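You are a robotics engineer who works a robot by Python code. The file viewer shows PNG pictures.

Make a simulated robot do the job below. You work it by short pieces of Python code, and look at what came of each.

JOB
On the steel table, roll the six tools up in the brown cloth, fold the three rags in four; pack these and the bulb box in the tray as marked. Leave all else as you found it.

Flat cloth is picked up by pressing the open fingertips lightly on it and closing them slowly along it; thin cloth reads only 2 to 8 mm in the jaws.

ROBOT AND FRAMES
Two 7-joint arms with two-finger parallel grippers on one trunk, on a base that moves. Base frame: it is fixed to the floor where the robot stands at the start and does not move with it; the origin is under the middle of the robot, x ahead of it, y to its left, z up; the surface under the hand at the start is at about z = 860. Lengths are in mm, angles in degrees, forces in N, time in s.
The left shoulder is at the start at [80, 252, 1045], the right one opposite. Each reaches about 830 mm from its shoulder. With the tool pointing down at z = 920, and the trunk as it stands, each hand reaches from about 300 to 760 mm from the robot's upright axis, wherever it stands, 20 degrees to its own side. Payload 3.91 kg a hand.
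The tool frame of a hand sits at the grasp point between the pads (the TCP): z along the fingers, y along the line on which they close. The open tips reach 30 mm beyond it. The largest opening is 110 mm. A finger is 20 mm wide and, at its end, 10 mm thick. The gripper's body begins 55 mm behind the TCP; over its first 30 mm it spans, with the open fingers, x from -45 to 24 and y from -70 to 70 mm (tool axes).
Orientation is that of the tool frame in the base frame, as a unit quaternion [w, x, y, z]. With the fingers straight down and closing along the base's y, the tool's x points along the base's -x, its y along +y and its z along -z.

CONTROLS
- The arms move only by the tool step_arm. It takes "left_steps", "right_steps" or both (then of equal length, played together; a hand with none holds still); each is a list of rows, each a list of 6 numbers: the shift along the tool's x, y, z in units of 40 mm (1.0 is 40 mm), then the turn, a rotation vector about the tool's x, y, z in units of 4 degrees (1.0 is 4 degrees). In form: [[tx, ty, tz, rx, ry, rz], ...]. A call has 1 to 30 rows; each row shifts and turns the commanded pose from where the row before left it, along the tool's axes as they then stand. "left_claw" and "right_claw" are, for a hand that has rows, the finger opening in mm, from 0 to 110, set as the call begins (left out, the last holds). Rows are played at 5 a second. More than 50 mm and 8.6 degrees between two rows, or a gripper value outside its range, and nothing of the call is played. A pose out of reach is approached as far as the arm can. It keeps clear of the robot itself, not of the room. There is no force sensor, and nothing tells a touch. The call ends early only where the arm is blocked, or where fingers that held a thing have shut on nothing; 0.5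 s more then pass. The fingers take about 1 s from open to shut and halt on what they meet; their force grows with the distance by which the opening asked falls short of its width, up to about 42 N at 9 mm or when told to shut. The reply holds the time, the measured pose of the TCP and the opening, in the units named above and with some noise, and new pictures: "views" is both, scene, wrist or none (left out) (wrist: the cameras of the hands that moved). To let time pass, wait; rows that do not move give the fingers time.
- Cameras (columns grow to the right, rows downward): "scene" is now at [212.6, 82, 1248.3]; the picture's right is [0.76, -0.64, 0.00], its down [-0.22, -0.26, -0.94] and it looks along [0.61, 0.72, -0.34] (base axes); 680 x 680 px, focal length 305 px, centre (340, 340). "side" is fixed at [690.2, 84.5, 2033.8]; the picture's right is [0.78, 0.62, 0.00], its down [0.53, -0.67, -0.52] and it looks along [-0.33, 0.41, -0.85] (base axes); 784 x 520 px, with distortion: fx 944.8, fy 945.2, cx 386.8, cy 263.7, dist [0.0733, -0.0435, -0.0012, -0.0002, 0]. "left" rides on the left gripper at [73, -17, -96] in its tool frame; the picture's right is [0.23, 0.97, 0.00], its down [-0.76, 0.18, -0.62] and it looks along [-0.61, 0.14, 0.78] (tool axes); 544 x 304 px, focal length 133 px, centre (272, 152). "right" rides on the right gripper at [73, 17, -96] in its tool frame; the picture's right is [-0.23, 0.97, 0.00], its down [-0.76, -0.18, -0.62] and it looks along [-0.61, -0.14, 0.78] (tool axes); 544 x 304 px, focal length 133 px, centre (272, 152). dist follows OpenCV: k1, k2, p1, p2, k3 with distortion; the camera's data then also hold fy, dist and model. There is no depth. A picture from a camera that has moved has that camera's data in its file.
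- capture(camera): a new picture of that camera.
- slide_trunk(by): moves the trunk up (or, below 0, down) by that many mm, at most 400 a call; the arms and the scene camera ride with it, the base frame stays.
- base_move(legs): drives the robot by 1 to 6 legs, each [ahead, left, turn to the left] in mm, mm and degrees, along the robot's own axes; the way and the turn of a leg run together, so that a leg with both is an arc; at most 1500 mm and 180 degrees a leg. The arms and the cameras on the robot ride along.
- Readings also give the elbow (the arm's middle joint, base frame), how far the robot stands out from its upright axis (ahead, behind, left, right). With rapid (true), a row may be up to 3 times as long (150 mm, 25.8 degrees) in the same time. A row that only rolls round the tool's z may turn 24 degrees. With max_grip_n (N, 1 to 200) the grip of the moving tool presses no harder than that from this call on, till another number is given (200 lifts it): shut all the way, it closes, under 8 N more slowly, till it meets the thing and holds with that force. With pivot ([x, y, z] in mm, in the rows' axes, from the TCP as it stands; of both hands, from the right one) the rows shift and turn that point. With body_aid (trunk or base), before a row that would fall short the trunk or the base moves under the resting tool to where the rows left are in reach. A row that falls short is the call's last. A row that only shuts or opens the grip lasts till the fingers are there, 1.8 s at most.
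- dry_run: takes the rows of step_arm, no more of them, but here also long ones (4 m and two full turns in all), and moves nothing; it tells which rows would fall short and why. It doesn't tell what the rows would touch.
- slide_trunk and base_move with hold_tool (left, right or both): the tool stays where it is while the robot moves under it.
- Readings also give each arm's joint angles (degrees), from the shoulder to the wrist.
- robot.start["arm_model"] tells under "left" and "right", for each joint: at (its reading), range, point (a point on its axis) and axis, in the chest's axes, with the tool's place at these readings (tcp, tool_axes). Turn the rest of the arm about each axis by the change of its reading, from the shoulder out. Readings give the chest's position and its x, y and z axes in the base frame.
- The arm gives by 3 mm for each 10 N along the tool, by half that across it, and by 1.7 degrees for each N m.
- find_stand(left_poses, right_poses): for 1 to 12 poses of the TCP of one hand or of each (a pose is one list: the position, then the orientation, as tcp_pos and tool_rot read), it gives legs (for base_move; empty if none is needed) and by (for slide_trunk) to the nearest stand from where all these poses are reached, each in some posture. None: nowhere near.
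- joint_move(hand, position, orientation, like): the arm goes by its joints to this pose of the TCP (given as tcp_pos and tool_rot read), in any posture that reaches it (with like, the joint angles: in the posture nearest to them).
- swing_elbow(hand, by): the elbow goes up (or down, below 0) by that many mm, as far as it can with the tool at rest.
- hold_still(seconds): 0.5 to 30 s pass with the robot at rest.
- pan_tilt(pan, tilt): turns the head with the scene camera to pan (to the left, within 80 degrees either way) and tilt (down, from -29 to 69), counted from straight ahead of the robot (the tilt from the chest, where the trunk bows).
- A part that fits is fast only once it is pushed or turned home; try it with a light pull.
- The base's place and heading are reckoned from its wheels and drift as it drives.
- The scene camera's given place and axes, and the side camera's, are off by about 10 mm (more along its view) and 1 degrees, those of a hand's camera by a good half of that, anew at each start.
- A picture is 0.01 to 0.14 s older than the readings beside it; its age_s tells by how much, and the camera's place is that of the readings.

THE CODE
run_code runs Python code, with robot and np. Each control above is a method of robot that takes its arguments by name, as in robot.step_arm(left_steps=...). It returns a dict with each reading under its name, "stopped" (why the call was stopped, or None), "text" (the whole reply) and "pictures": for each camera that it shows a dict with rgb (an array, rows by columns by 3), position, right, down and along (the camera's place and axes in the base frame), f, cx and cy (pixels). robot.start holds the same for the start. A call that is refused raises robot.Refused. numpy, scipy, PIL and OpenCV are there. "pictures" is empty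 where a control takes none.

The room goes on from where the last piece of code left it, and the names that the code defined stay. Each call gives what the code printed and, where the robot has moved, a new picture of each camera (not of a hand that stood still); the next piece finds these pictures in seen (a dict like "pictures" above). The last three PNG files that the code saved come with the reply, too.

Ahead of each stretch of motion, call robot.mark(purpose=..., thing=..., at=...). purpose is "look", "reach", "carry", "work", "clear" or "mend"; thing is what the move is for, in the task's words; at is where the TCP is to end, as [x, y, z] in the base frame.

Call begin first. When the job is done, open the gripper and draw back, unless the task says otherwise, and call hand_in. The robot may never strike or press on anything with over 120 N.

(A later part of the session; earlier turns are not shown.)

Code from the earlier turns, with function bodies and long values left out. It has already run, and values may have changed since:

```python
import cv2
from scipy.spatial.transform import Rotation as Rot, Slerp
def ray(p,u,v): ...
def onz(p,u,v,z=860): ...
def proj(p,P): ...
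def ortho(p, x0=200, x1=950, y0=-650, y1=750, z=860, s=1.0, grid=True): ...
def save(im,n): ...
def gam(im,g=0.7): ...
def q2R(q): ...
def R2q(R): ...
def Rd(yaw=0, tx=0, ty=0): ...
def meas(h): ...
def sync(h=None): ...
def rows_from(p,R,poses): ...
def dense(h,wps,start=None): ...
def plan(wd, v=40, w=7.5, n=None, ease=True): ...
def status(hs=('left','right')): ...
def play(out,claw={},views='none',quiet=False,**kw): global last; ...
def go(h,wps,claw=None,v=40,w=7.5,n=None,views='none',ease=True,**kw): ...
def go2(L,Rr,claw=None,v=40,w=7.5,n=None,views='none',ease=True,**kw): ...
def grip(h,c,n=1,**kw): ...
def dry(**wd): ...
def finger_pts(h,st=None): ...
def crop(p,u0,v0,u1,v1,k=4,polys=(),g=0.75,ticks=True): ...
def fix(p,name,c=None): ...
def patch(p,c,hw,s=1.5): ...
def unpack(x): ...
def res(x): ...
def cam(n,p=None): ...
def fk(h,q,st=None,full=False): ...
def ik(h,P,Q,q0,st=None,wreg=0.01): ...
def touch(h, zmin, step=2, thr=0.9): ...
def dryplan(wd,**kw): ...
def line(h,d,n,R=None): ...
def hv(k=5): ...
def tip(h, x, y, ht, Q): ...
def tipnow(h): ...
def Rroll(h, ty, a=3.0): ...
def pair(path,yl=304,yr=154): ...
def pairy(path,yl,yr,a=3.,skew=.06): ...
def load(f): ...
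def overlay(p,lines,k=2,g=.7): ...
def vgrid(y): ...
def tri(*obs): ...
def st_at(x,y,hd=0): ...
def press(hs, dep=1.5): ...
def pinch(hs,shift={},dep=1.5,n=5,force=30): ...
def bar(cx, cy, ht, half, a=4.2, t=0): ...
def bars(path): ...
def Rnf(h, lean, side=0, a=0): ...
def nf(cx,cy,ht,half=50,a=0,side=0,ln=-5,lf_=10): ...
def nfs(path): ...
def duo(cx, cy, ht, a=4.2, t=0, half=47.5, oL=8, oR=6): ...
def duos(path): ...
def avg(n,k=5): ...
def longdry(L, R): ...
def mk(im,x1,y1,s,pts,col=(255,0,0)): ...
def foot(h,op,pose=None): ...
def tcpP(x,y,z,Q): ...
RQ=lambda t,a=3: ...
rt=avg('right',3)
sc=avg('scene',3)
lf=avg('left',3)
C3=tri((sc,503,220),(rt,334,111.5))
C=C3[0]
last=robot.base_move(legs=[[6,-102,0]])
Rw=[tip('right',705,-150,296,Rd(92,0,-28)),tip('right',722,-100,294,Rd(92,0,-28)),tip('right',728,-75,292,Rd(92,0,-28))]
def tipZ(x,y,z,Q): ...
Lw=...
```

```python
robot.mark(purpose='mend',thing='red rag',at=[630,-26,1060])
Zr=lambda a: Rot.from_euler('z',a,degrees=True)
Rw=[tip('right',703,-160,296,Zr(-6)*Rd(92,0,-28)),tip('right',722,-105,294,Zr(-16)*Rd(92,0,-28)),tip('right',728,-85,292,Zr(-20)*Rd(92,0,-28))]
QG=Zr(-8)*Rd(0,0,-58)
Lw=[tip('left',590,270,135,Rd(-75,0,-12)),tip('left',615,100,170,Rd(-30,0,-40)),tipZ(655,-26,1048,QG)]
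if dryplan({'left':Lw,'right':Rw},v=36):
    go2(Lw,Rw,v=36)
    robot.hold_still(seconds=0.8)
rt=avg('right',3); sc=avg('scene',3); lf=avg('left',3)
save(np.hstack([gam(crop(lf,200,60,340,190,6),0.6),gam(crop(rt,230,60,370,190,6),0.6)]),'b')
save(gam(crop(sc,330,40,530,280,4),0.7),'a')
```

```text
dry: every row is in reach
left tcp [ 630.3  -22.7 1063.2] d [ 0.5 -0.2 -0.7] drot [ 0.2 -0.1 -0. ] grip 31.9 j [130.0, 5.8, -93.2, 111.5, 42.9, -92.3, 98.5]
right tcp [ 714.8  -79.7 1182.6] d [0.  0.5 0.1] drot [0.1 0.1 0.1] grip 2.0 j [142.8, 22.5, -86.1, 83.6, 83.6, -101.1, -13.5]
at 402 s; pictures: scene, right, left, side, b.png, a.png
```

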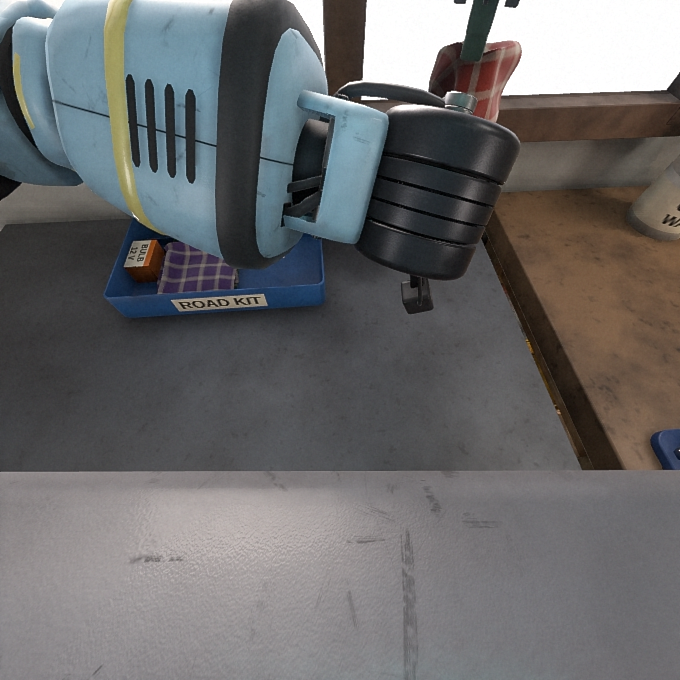

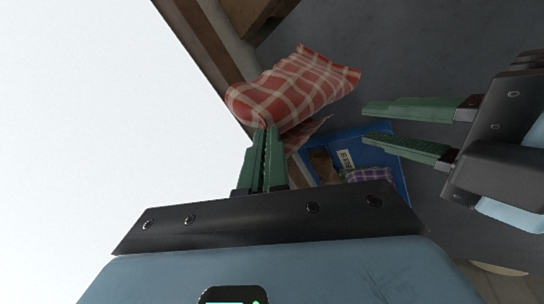

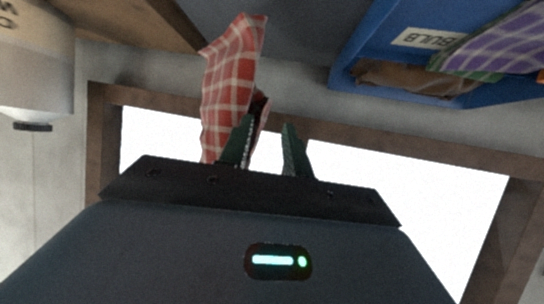

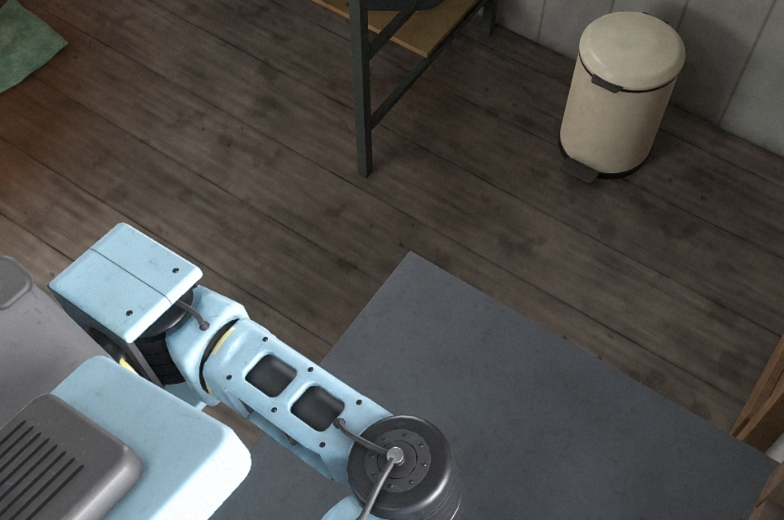

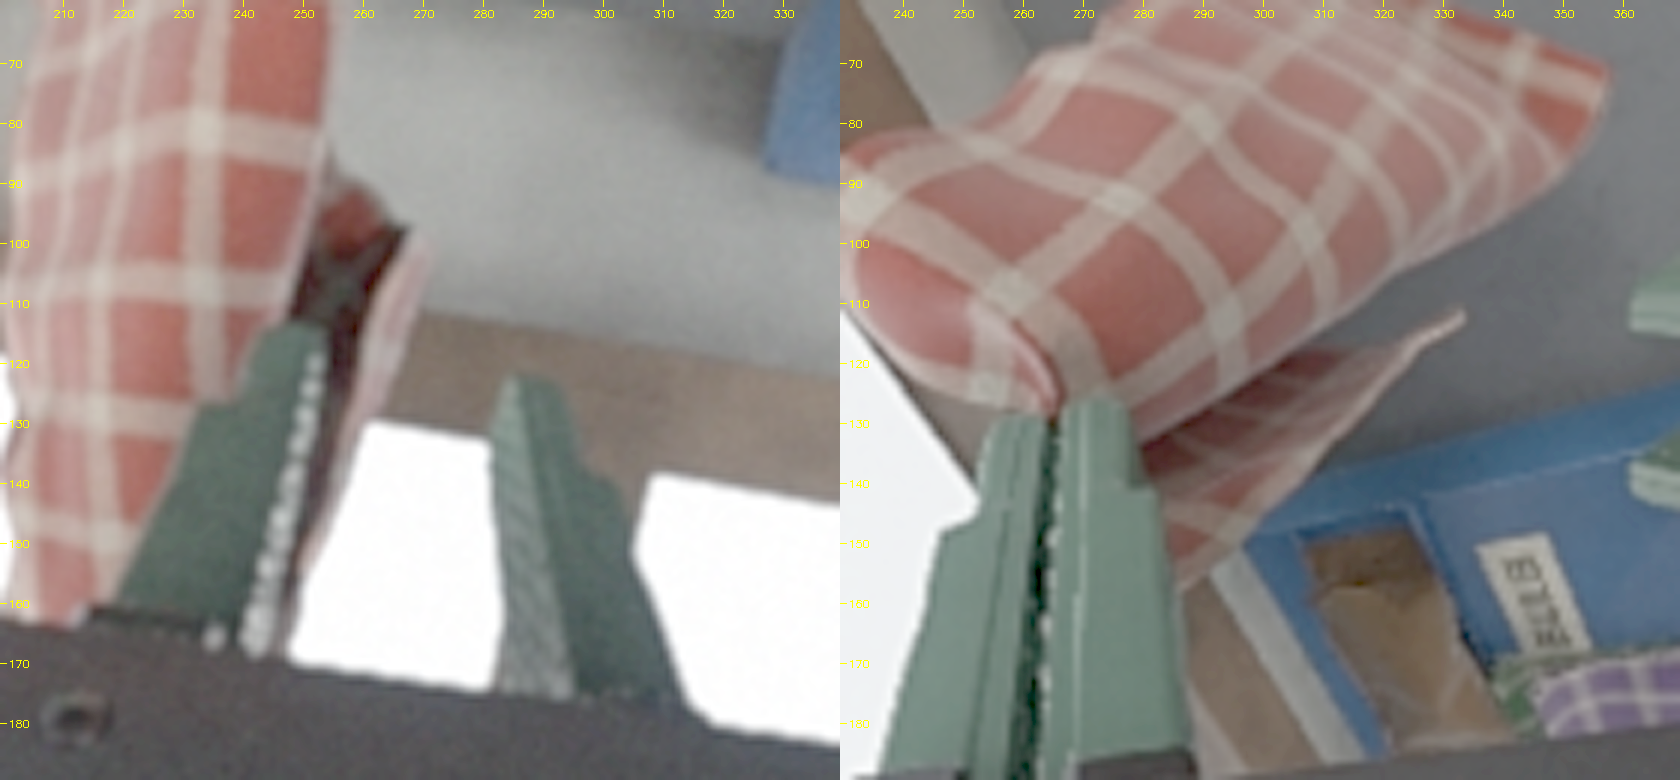

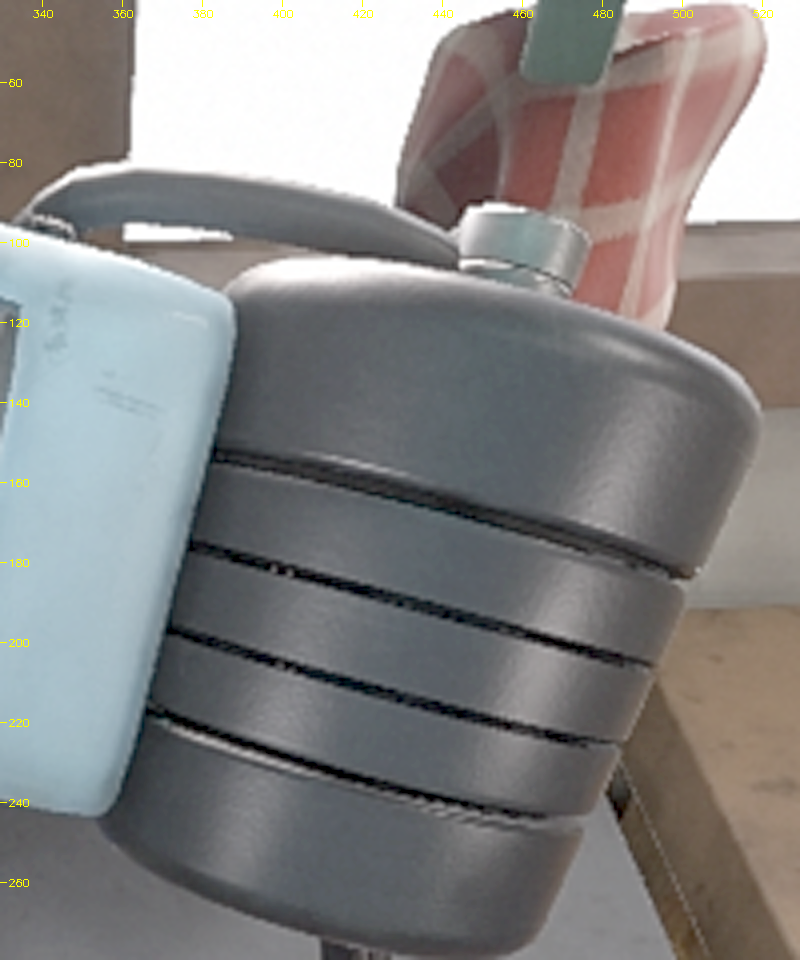

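```python
for uv in [(263,104),(266,99),(270,99)]:
    print(uv,tri((lf,*uv),(rt,333.5,111.5)))
print('pred',proj(lf,np.array([701,-36,1007.])),proj(rt,np.array([701,-36,1007.])))
for P in finger_pts('left'): print(np.round(P.mean(0)),np.round(proj(rt,P),1).tolist(),np.round(proj(lf,P),1).tolist())
lf=avg('left',8)
save(gam(crop(lf,235,75,295,135,14),0.55),'a')
save(gam(crop(rt,310,85,400,160,10),0.55),'b')
```

```text
(263, 104) (array([ 698.59,  -38.82, 1016.02]), [array([0.5, 0.3]), array([ 0. , -0.4])])
(266, 99) (array([ 700.57,  -36.12, 1008.47]), [array([0.5, 0.4]), array([ 0. , -0.5])])
(270, 99) (array([ 701.86,  -32.94, 1006.19]), [array([-0.8, -0.6]), array([-0. ,  0.8])])
pred [266.83  98.4 ] [333.43 110.78]
[ 658.   -5. 1047.] [[360.2, 132.7], [369.4, 126.1], [369.4, 132.0], [360.4, 138.6]] [[278.4, 137.4], [283.1, 121.3], [292.5, 123.2], [287.0, 139.0]]
[ 653.  -47. 1047.] [[359.4, 111.7], [369.5, 105.0], [369.6, 97.7], [359.2, 104.3]] [[249.9, 131.8], [252.1, 114.7], [242.0, 112.6], [240.6, 130.0]]
at 402 s; pictures: a.png, b.png
```

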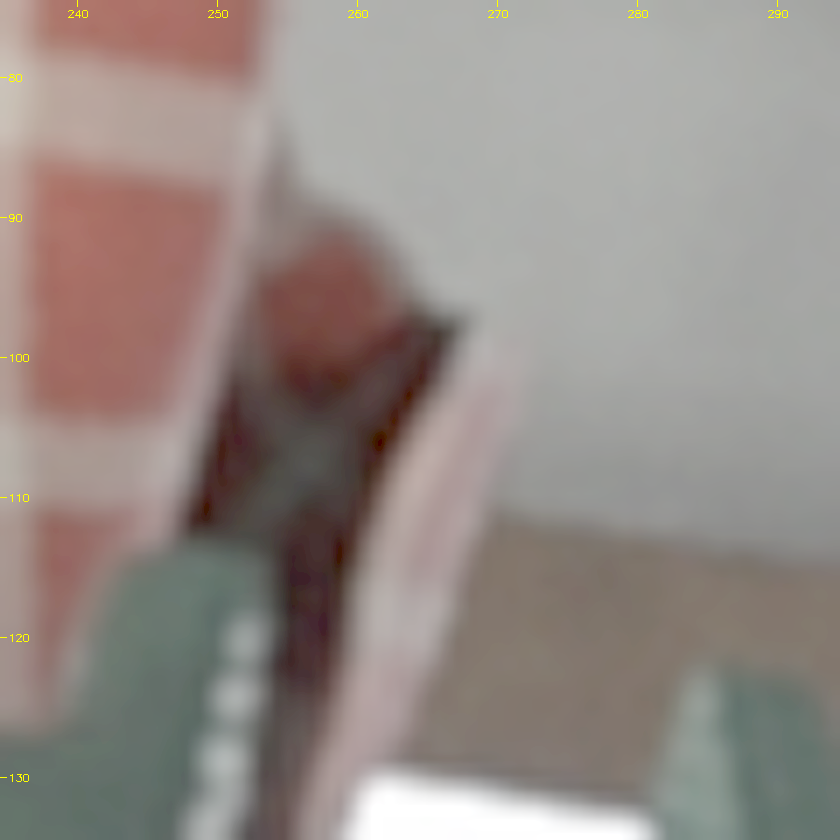

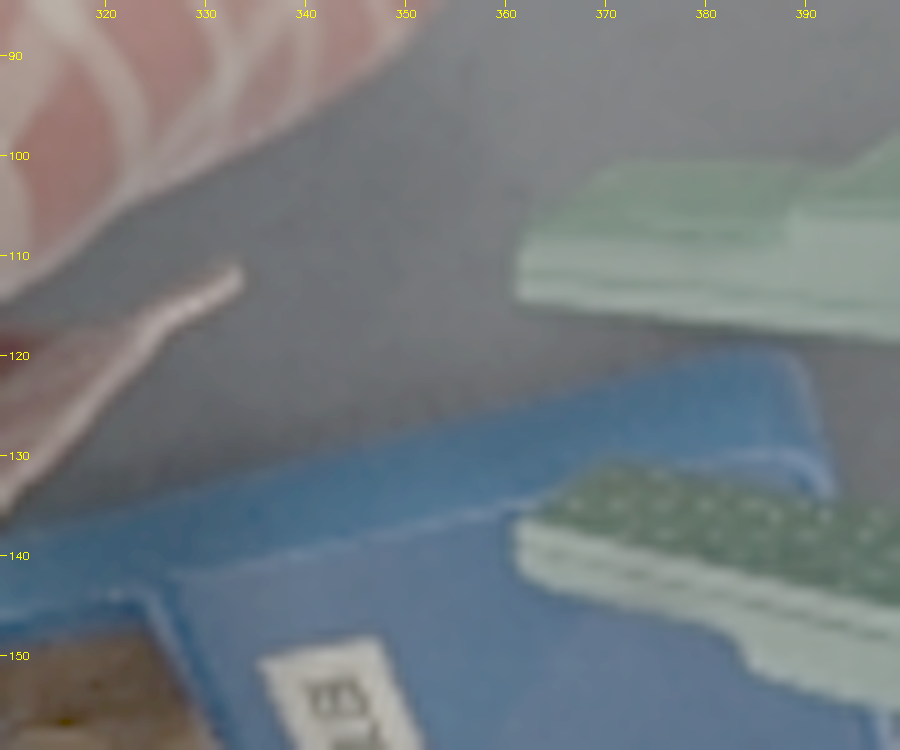

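```python
status()
```

```text
left tcp [ 630.3  -22.7 1063.2] d [ 0.5 -0.2 -0.7] drot [ 0.2 -0.1 -0. ] grip 31.9 j [130.0, 5.8, -93.2, 111.5, 42.9, -92.3, 98.5]
right tcp [ 714.8  -79.7 1182.6] d [0.  0.5 0.1] drot [0.1 0.1 0.1] grip 2.0 j [142.8, 22.5, -86.1, 83.6, 83.6, -101.1, -13.5]
at 402 s; pictures: none, as the robot has not moved
```

```python
sc=avg('scene',3); sd=avg('side',3); lf=avg('left',3); rt=avg('right',3)
save(gam(sc['rgb']),'c1'); save(crop(sd,300,60,700,420,2.5),'c2'); save(np.vstack([crop(lf,0,0,544,304,2),crop(rt,0,0,544,304,2)]),'c3')
```

```text
at 402 s; pictures: c1.png, c2.png, c3.png
```

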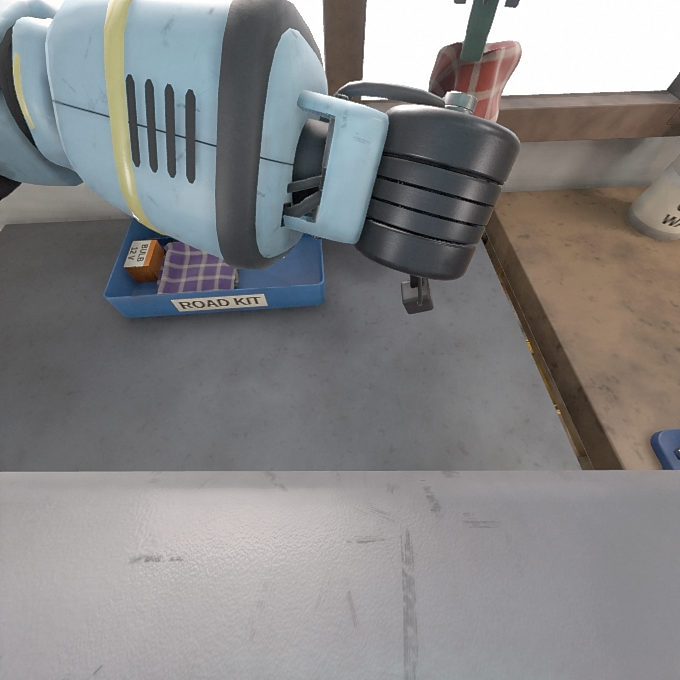

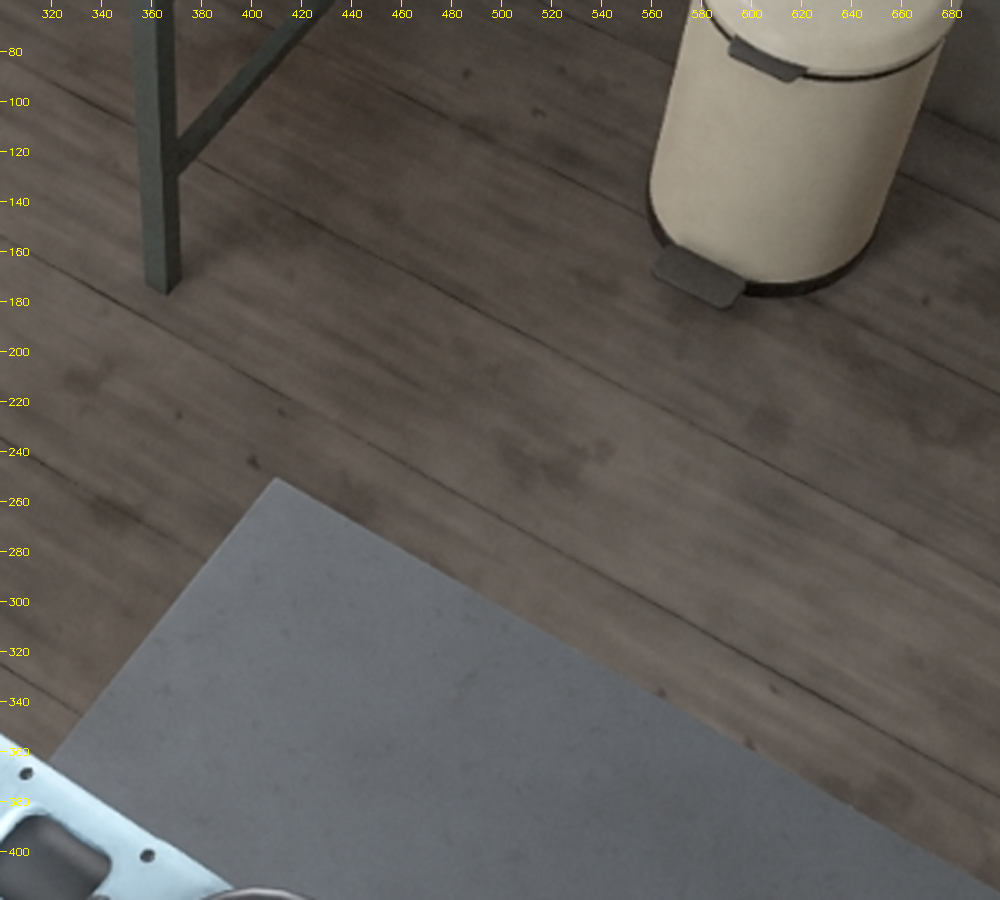

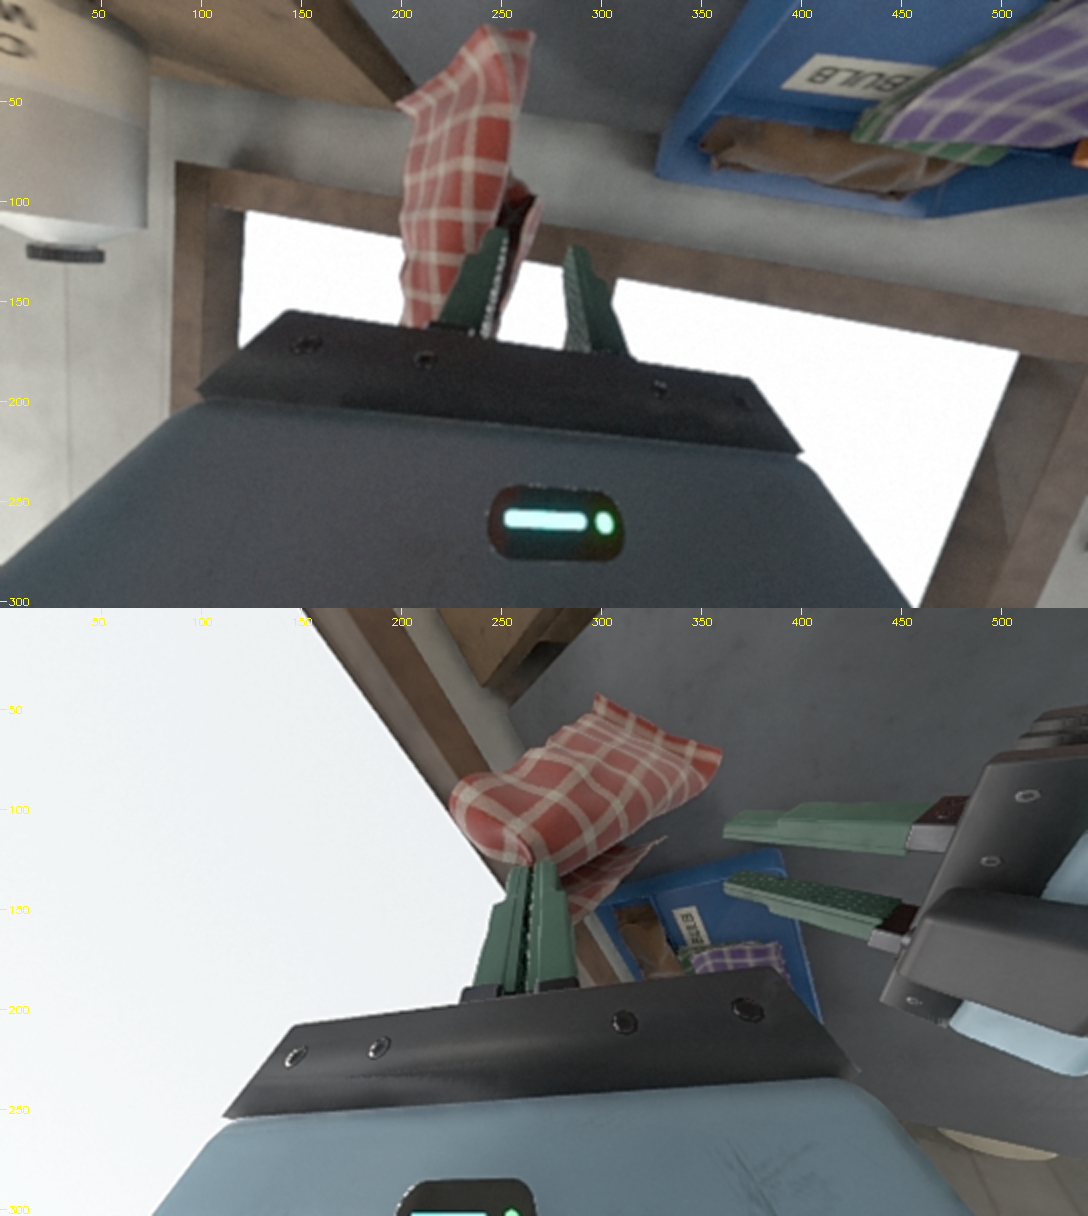

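```python
import os
print(sorted(os.listdir('.'))[:100])
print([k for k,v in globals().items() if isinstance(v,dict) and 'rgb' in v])
p=robot.start['pictures']
print(p.keys())
save(gam(p['scene']['rgb']),'c1'); save(gam(cv2.resize(p['side']['rgb'],None,fx=1.5,fy=1.5,interpolation=cv2.INTER_CUBIC)),'c2')
save(gam(cv2.resize(sd['rgb'],None,fx=1.5,fy=1.5,interpolation=cv2.INTER_CUBIC)),'c3')
```

```text
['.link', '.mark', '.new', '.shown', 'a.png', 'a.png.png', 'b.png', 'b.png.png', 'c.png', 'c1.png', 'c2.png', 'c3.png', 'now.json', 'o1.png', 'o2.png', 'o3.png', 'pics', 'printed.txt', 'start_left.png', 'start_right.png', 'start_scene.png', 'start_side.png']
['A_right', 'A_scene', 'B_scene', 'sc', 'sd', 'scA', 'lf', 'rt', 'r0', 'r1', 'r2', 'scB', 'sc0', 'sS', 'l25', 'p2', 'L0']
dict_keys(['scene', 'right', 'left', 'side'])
at 402 s; pictures: c1.png, c2.png, c3.png
```

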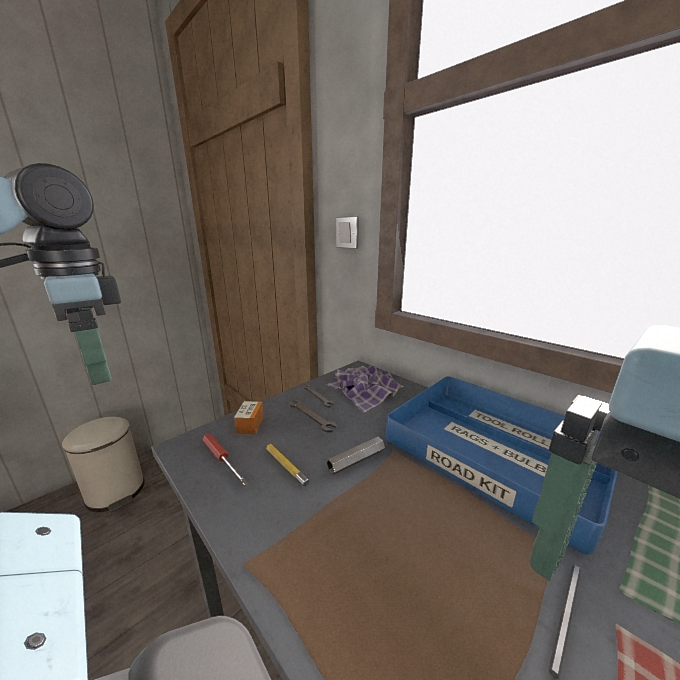

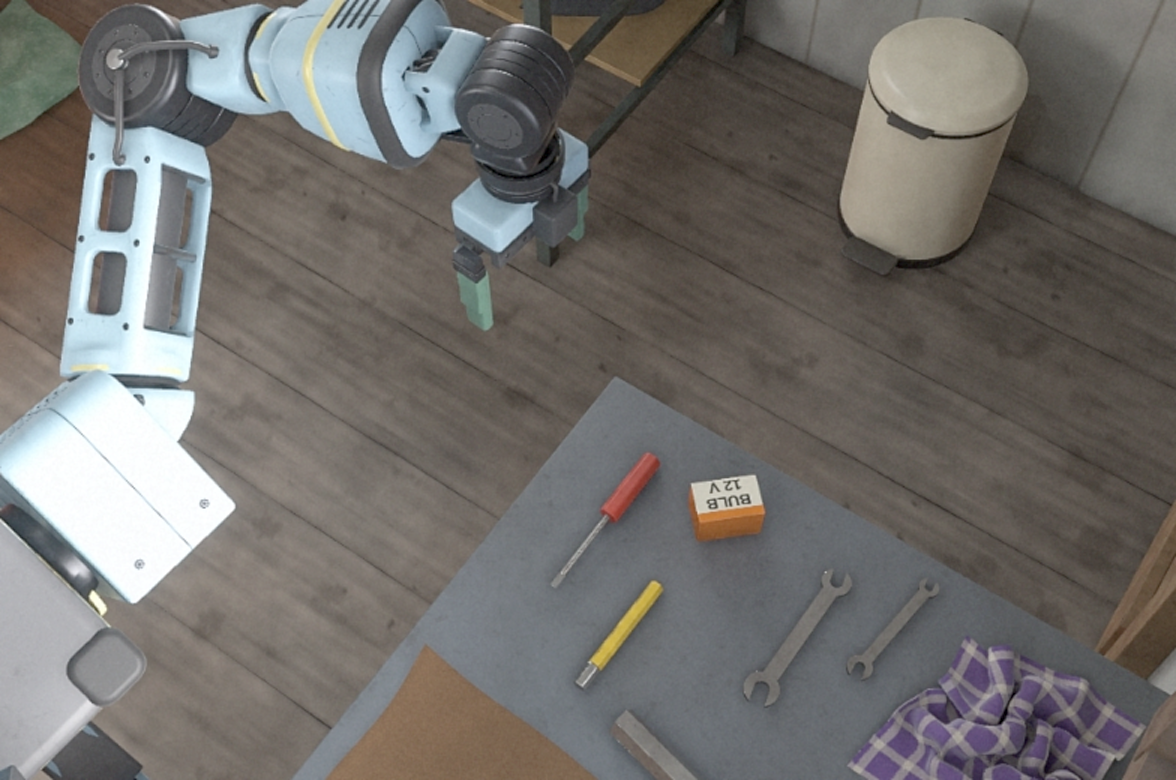

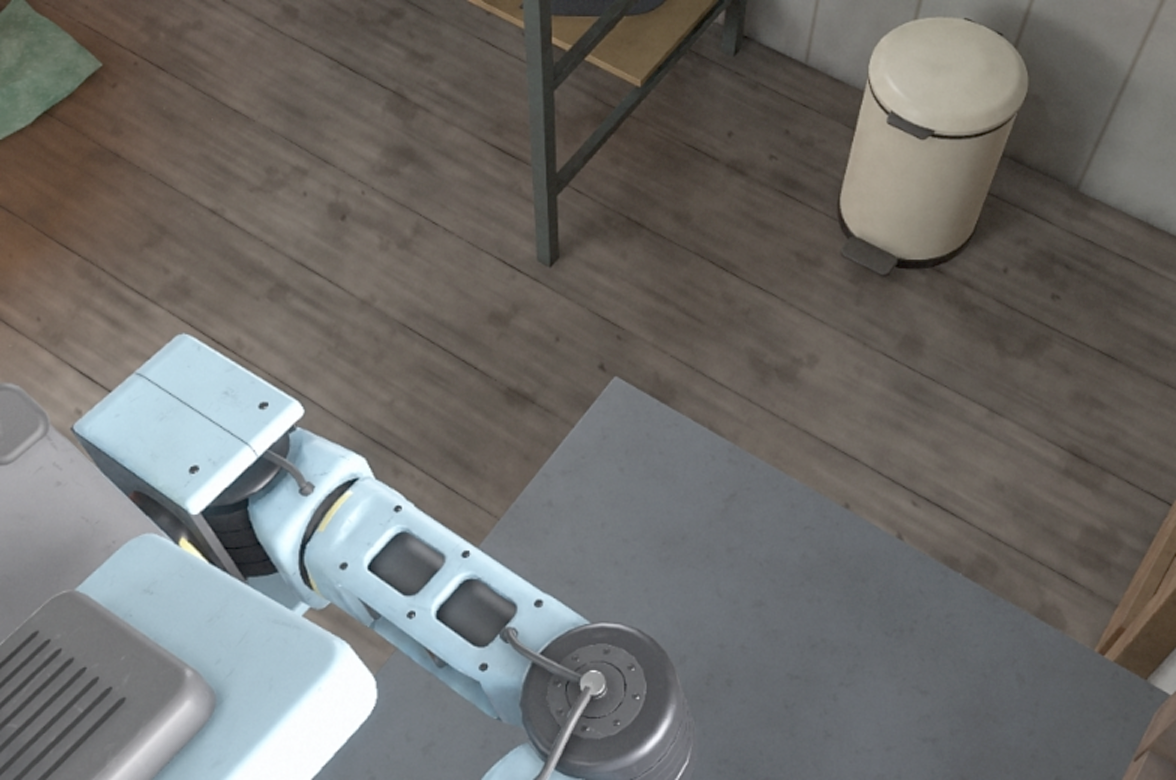

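```python
QG=Zr(-8)*Rd(0,0,-58)
T=tipZ(720,-36,1016,QG)
robot.mark(purpose='mend',thing='red rag',at=[float(v) for v in T[0]])
if dryplan({'left':[tipZ(690,-32,1031,QG),T]},v=22):
    go('left',[tipZ(690,-32,1031,QG),T],v=22)
lf=avg('left',3); rt=avg('right',3)
save(np.vstack([crop(lf,150,0,400,200,4),crop(rt,200,20,450,200,4)]),'c1')
```

```text
dry: every row is in reach
left tcp [ 695.1  -32.4 1031.7] d [ 0.3  0.1 -0.2] drot [-0.1 -0.1 -0.2] grip 31.9 j [126.9, 4.7, -96.8, 99.2, 39.0, -82.0, 93.8]
at 404 s; pictures: scene, left, side, c1.png
```

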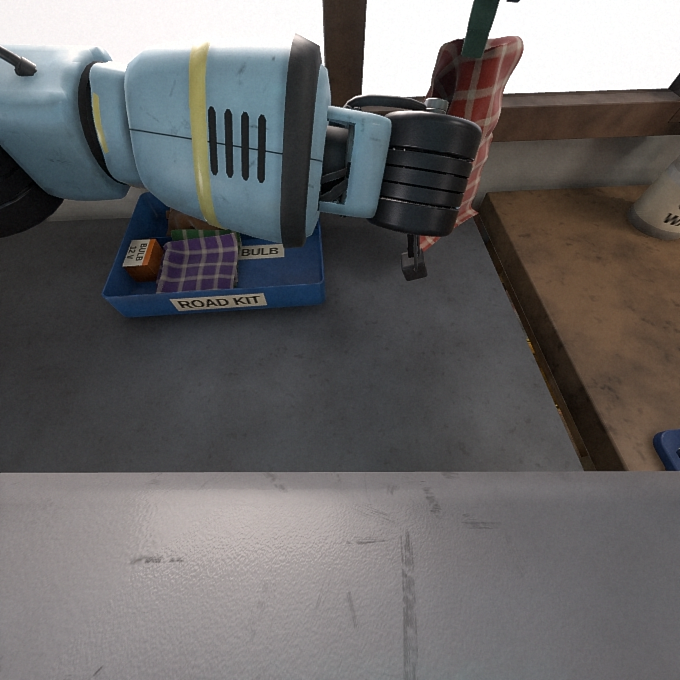

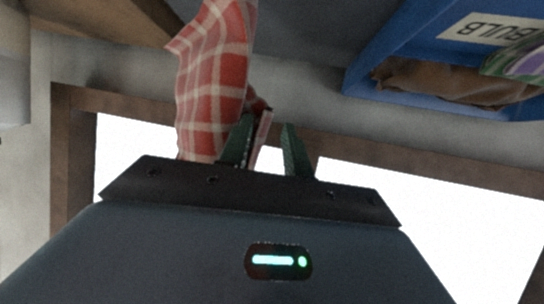

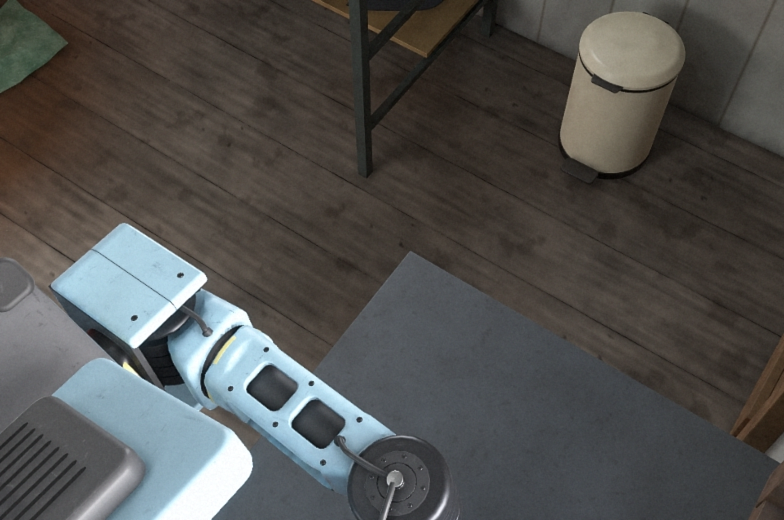

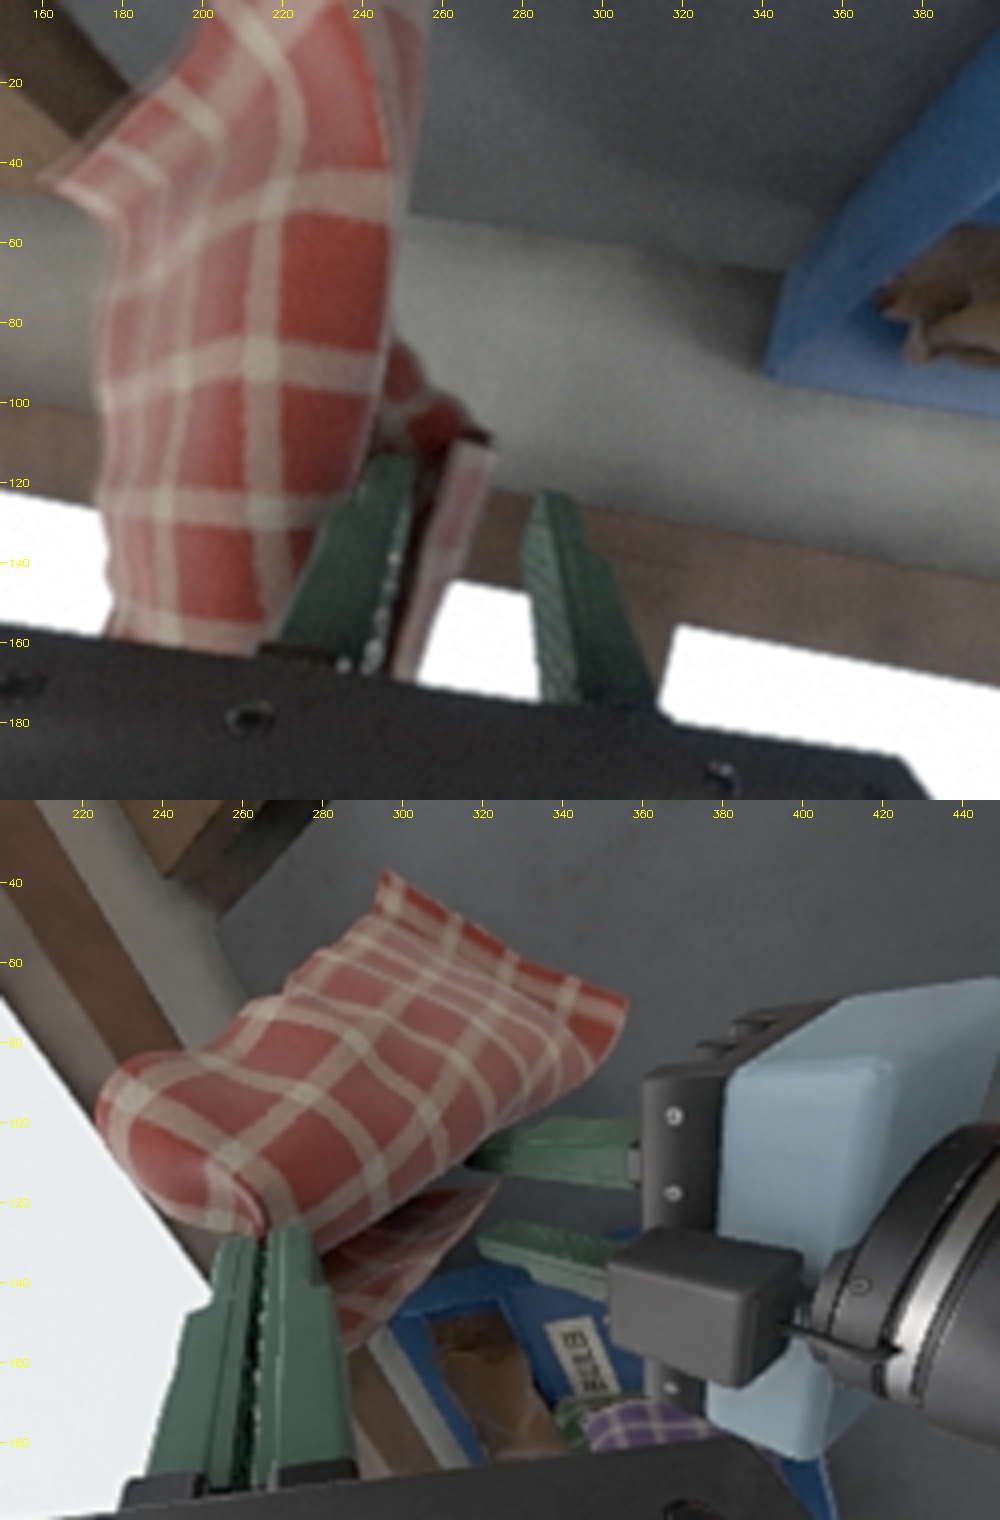

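```python
lf=avg('left',3); rt=avg('right',3)
save(np.vstack([crop(lf,220,70,320,170,9),crop(rt,270,80,370,170,9)]),'c1')
X,e=tri((lf,273,109),(rt,325,115)); print(X,e)
p,Q=meas('left'); print('tool',Q.inv().apply(X-p))
for sg in (1,-1):
    for a in (-10,10):
        P=p+Q.apply([a,sg*16,30]); print(sg,a,np.round(P),np.round(proj(lf,P),1),np.round(proj(rt,P),1))
```

```text
[719.47 -30.91 997.47] [array([1.4, 1. ]), array([-0.1, -0.9])]
tool [16.4   4.97 38.39]
1 -10 [ 728.  -21. 1024.] [278.6 137.4] [319.  126.4]
1 10 [ 717.  -19. 1007.] [283.5 121.4] [326.8 121.4]
-1 -10 [ 723.  -53. 1024.] [250.1 131.9] [315.6 110.2]
-1 10 [ 713.  -51. 1007.] [252.4 114.8] [324.1 105.2]
at 404 s; pictures: c1.png
```

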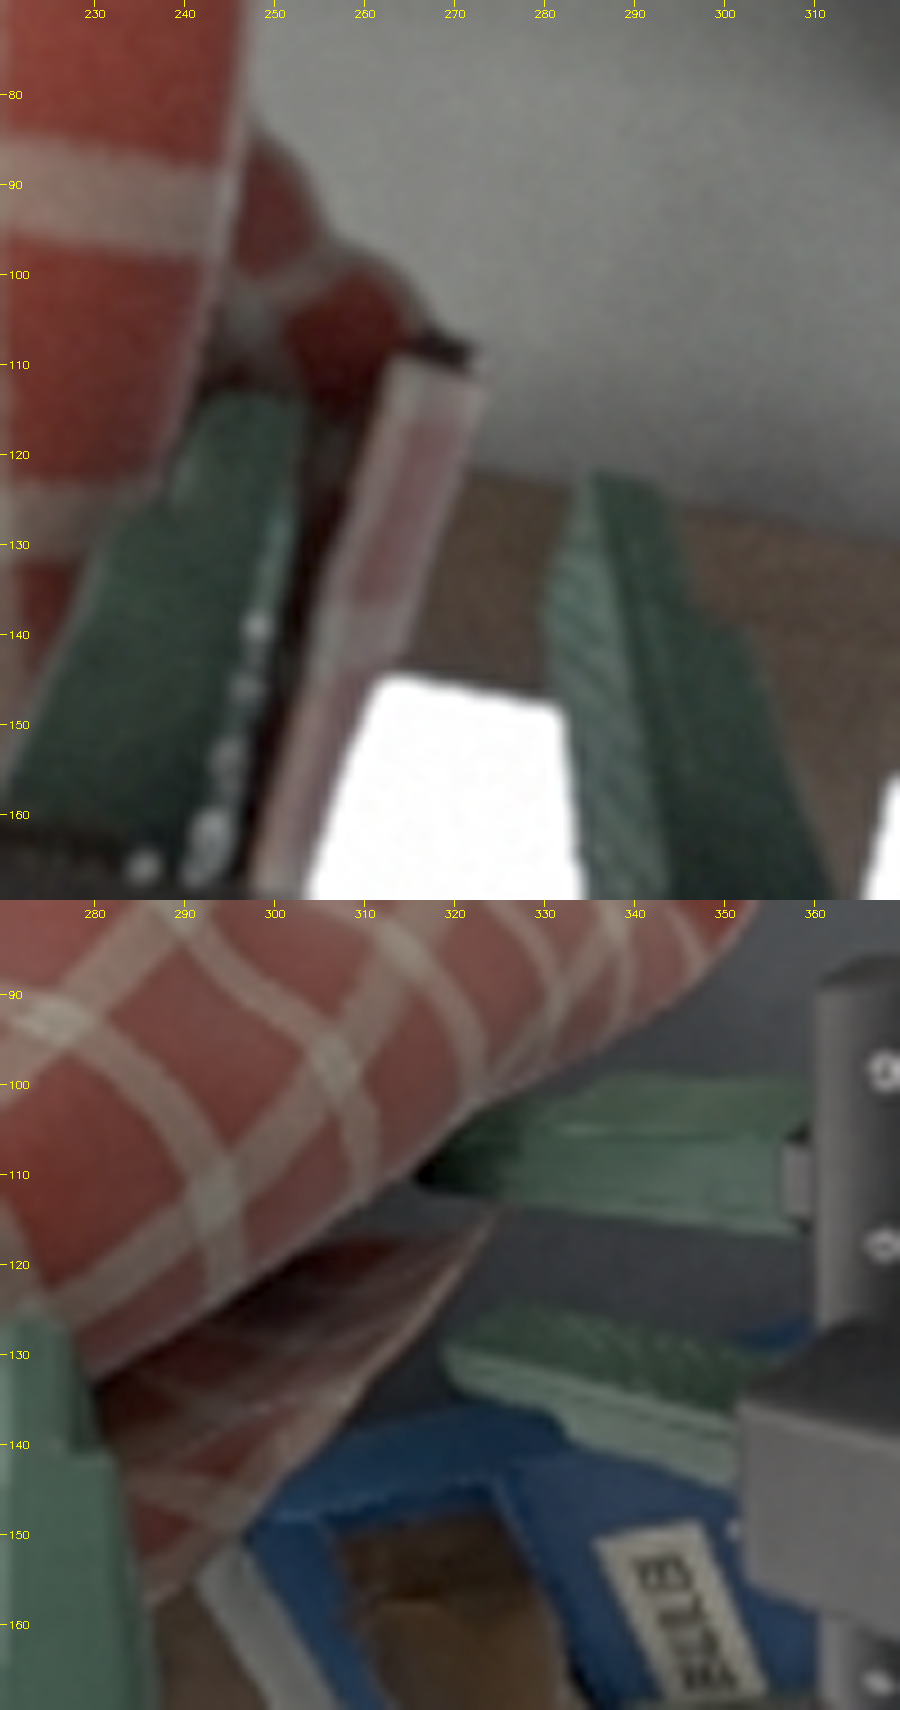

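```python
T=tipZ(738,-32,1012,QG)
robot.mark(purpose='mend',thing='red rag',at=[float(v) for v in T[0]])
go('left',[tipZ(724,-33,1015,QG),T],claw=23,n=5)
lf=avg('left',3); rt=avg('right',3)
save(np.vstack([crop(lf,220,60,320,170,8),crop(rt,270,70,370,170,8)]),'c1')
p,Q=meas('left')
for sg in (1,-1):
    for a in (-10,10):
        P=p+Q.apply([a,sg*11.5,30]); print(sg,a,np.round(P),np.round(proj(lf,P),1),np.round(proj(rt,P),1))
```

```text
left tcp [ 712.3  -28.1 1027.6] d [-0.5  0.4 -0.3] drot [-0.1 -0.1 -0.2] grip 22.8 j [126.0, 5.3, -97.0, 96.6, 38.4, -79.5, 91.9]
1 -10 [ 744.  -21. 1020.] [274.4 136.6] [311.2 127.2]
1 10 [ 734.  -20. 1003.] [278.8 120.3] [318.8 122.5]
-1 -10 [ 741.  -44. 1020.] [253.8 132.6] [308.6 116.5]
-1 10 [ 731.  -42. 1003.] [256.4 115.6] [316.6 111.7]
at 406 s; pictures: scene, left, side, c1.png
```

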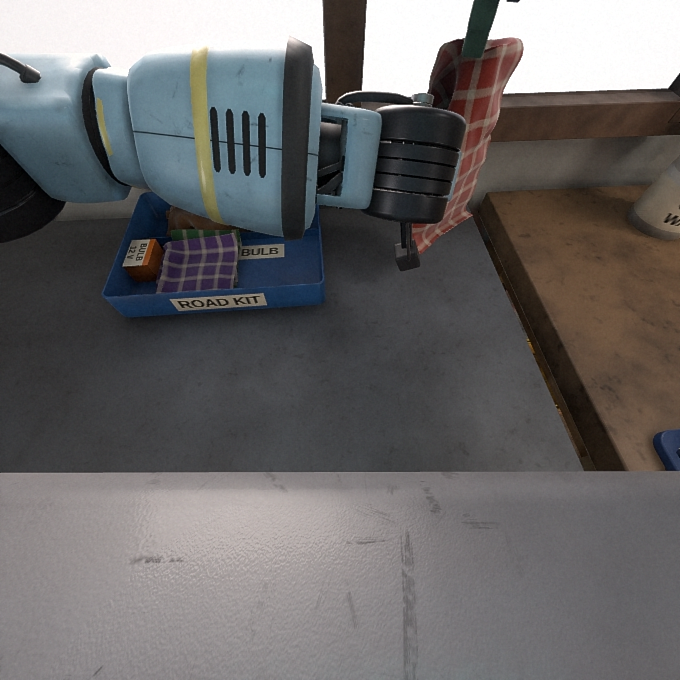

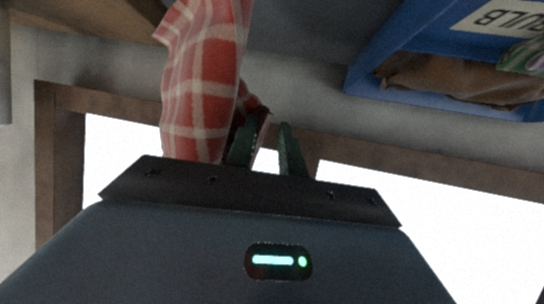

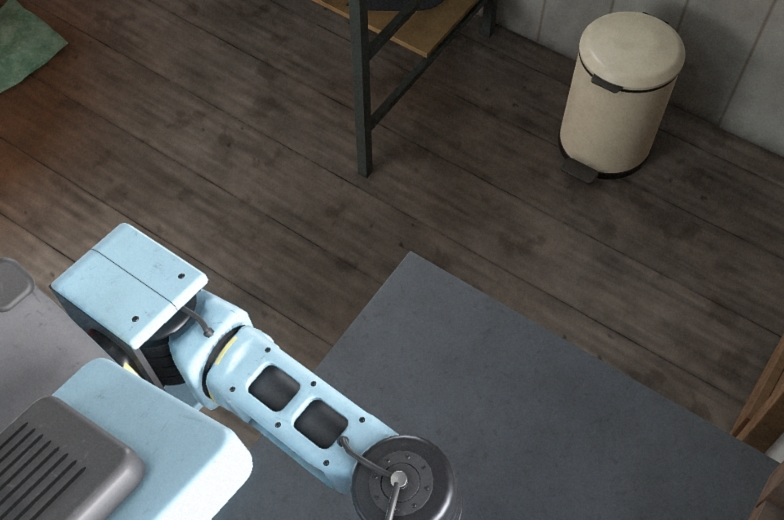

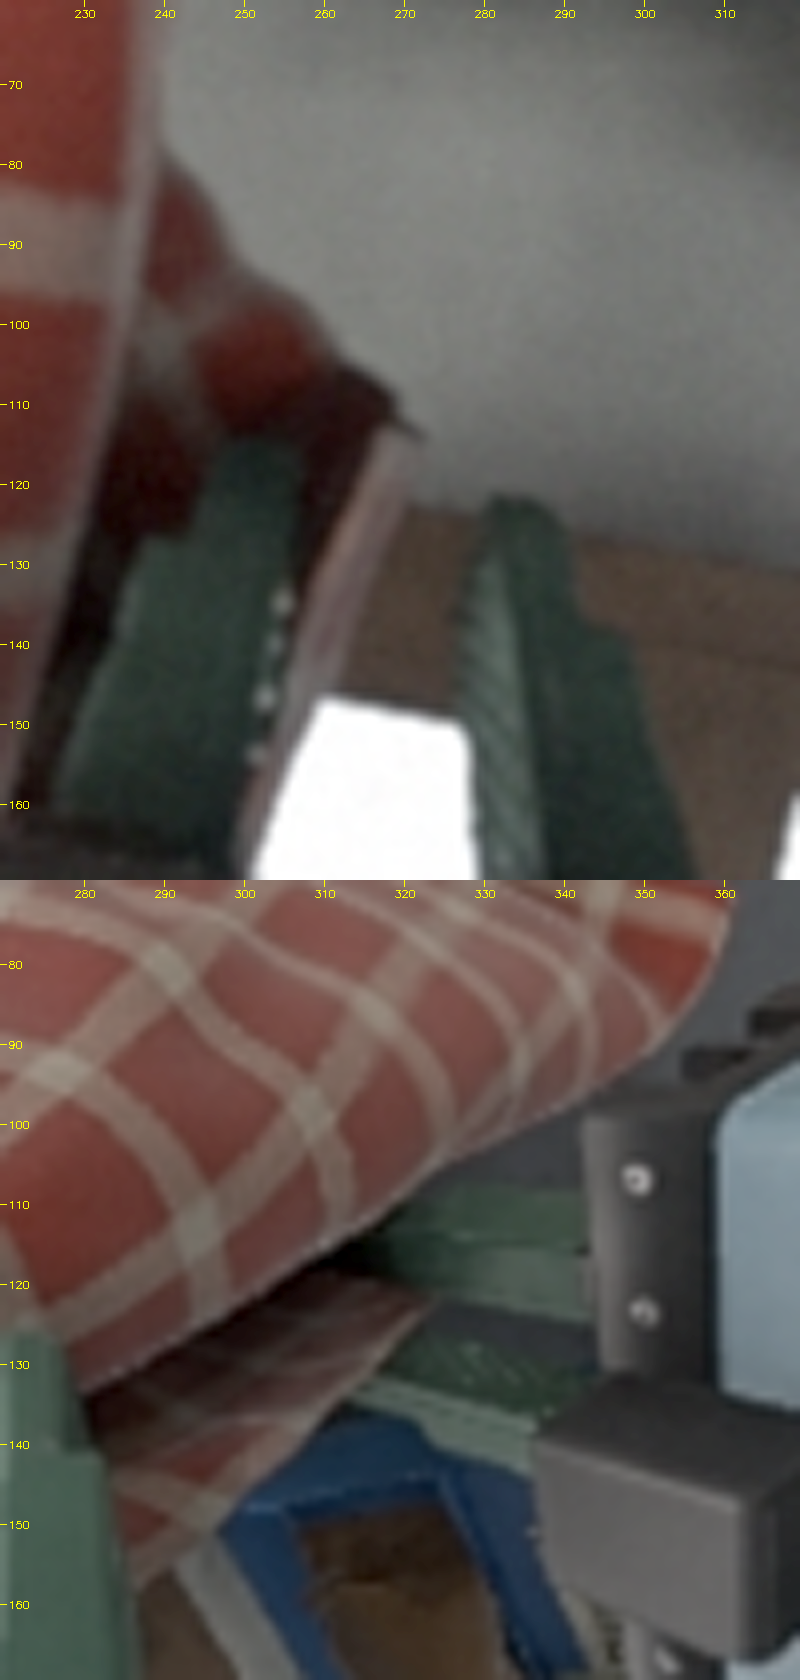

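```python
X,e=tri((lf,272,114),(rt,323.5,121.5)); print(X,e)
p,Q=meas('left'); print('tool',Q.inv().apply(X-p))
X2,e=tri((lf,261,141),(rt,308,135.5)); print(X2,e,Q.inv().apply(X2-p))
```

```text
[ 723.93  -23.17 1001.86] [array([3.6, 2.8]), array([-0.1, -2.2])]
tool [16.12  6.56 22.78]
[ 746.71  -24.81 1033.7 ] [array([7.9, 6.7]), array([-0.6, -6.1])] [-22.95   8.14  25.28]
at 406 s; pictures: none, as the robot has not moved
```

```python
T=tipZ(746,-33,1009,QG)
robot.mark(purpose='mend',thing='red rag',at=[float(v) for v in T[0]])
go('left',[T],n=2)
grip('left',0,n=1,max_grip_n=30)
lf=avg('left',3); rt=avg('right',3)
save(np.vstack([crop(lf,220,60,320,170,8),crop(rt,270,70,370,170,8)]),'c1')
status()
```

```text
left tcp [ 720.9  -28.6 1024.9] d [0.1 0.9 0. ] drot [-0.1 -0.1 -0.2] grip 22.8 j [125.7, 4.8, -98.1, 94.5, 38.2, -77.6, 91.7]
left tcp [ 721.1  -28.6 1024.4] d [ 0.3  0.9 -0.5] drot [-0.1 -0.1 -0.2] grip 2.0 j [125.6, 4.8, -98.1, 94.5, 38.2, -77.6, 91.8]
left tcp [ 721.1  -28.6 1024.4] d [ 0.3  0.9 -0.5] drot [-0.1 -0.1 -0.2] grip 2.0 j [125.6, 4.8, -98.1, 94.5, 38.2, -77.6, 91.8]
right tcp [ 714.7  -79.8 1182.6] d [-0.1  0.4  0.1] drot [0.2 0.  0. ] grip 2.0 j [142.7, 22.5, -86.1, 83.7, 83.6, -101.1, -13.5]
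at 409 s; pictures: scene, left, side, c1.png
```

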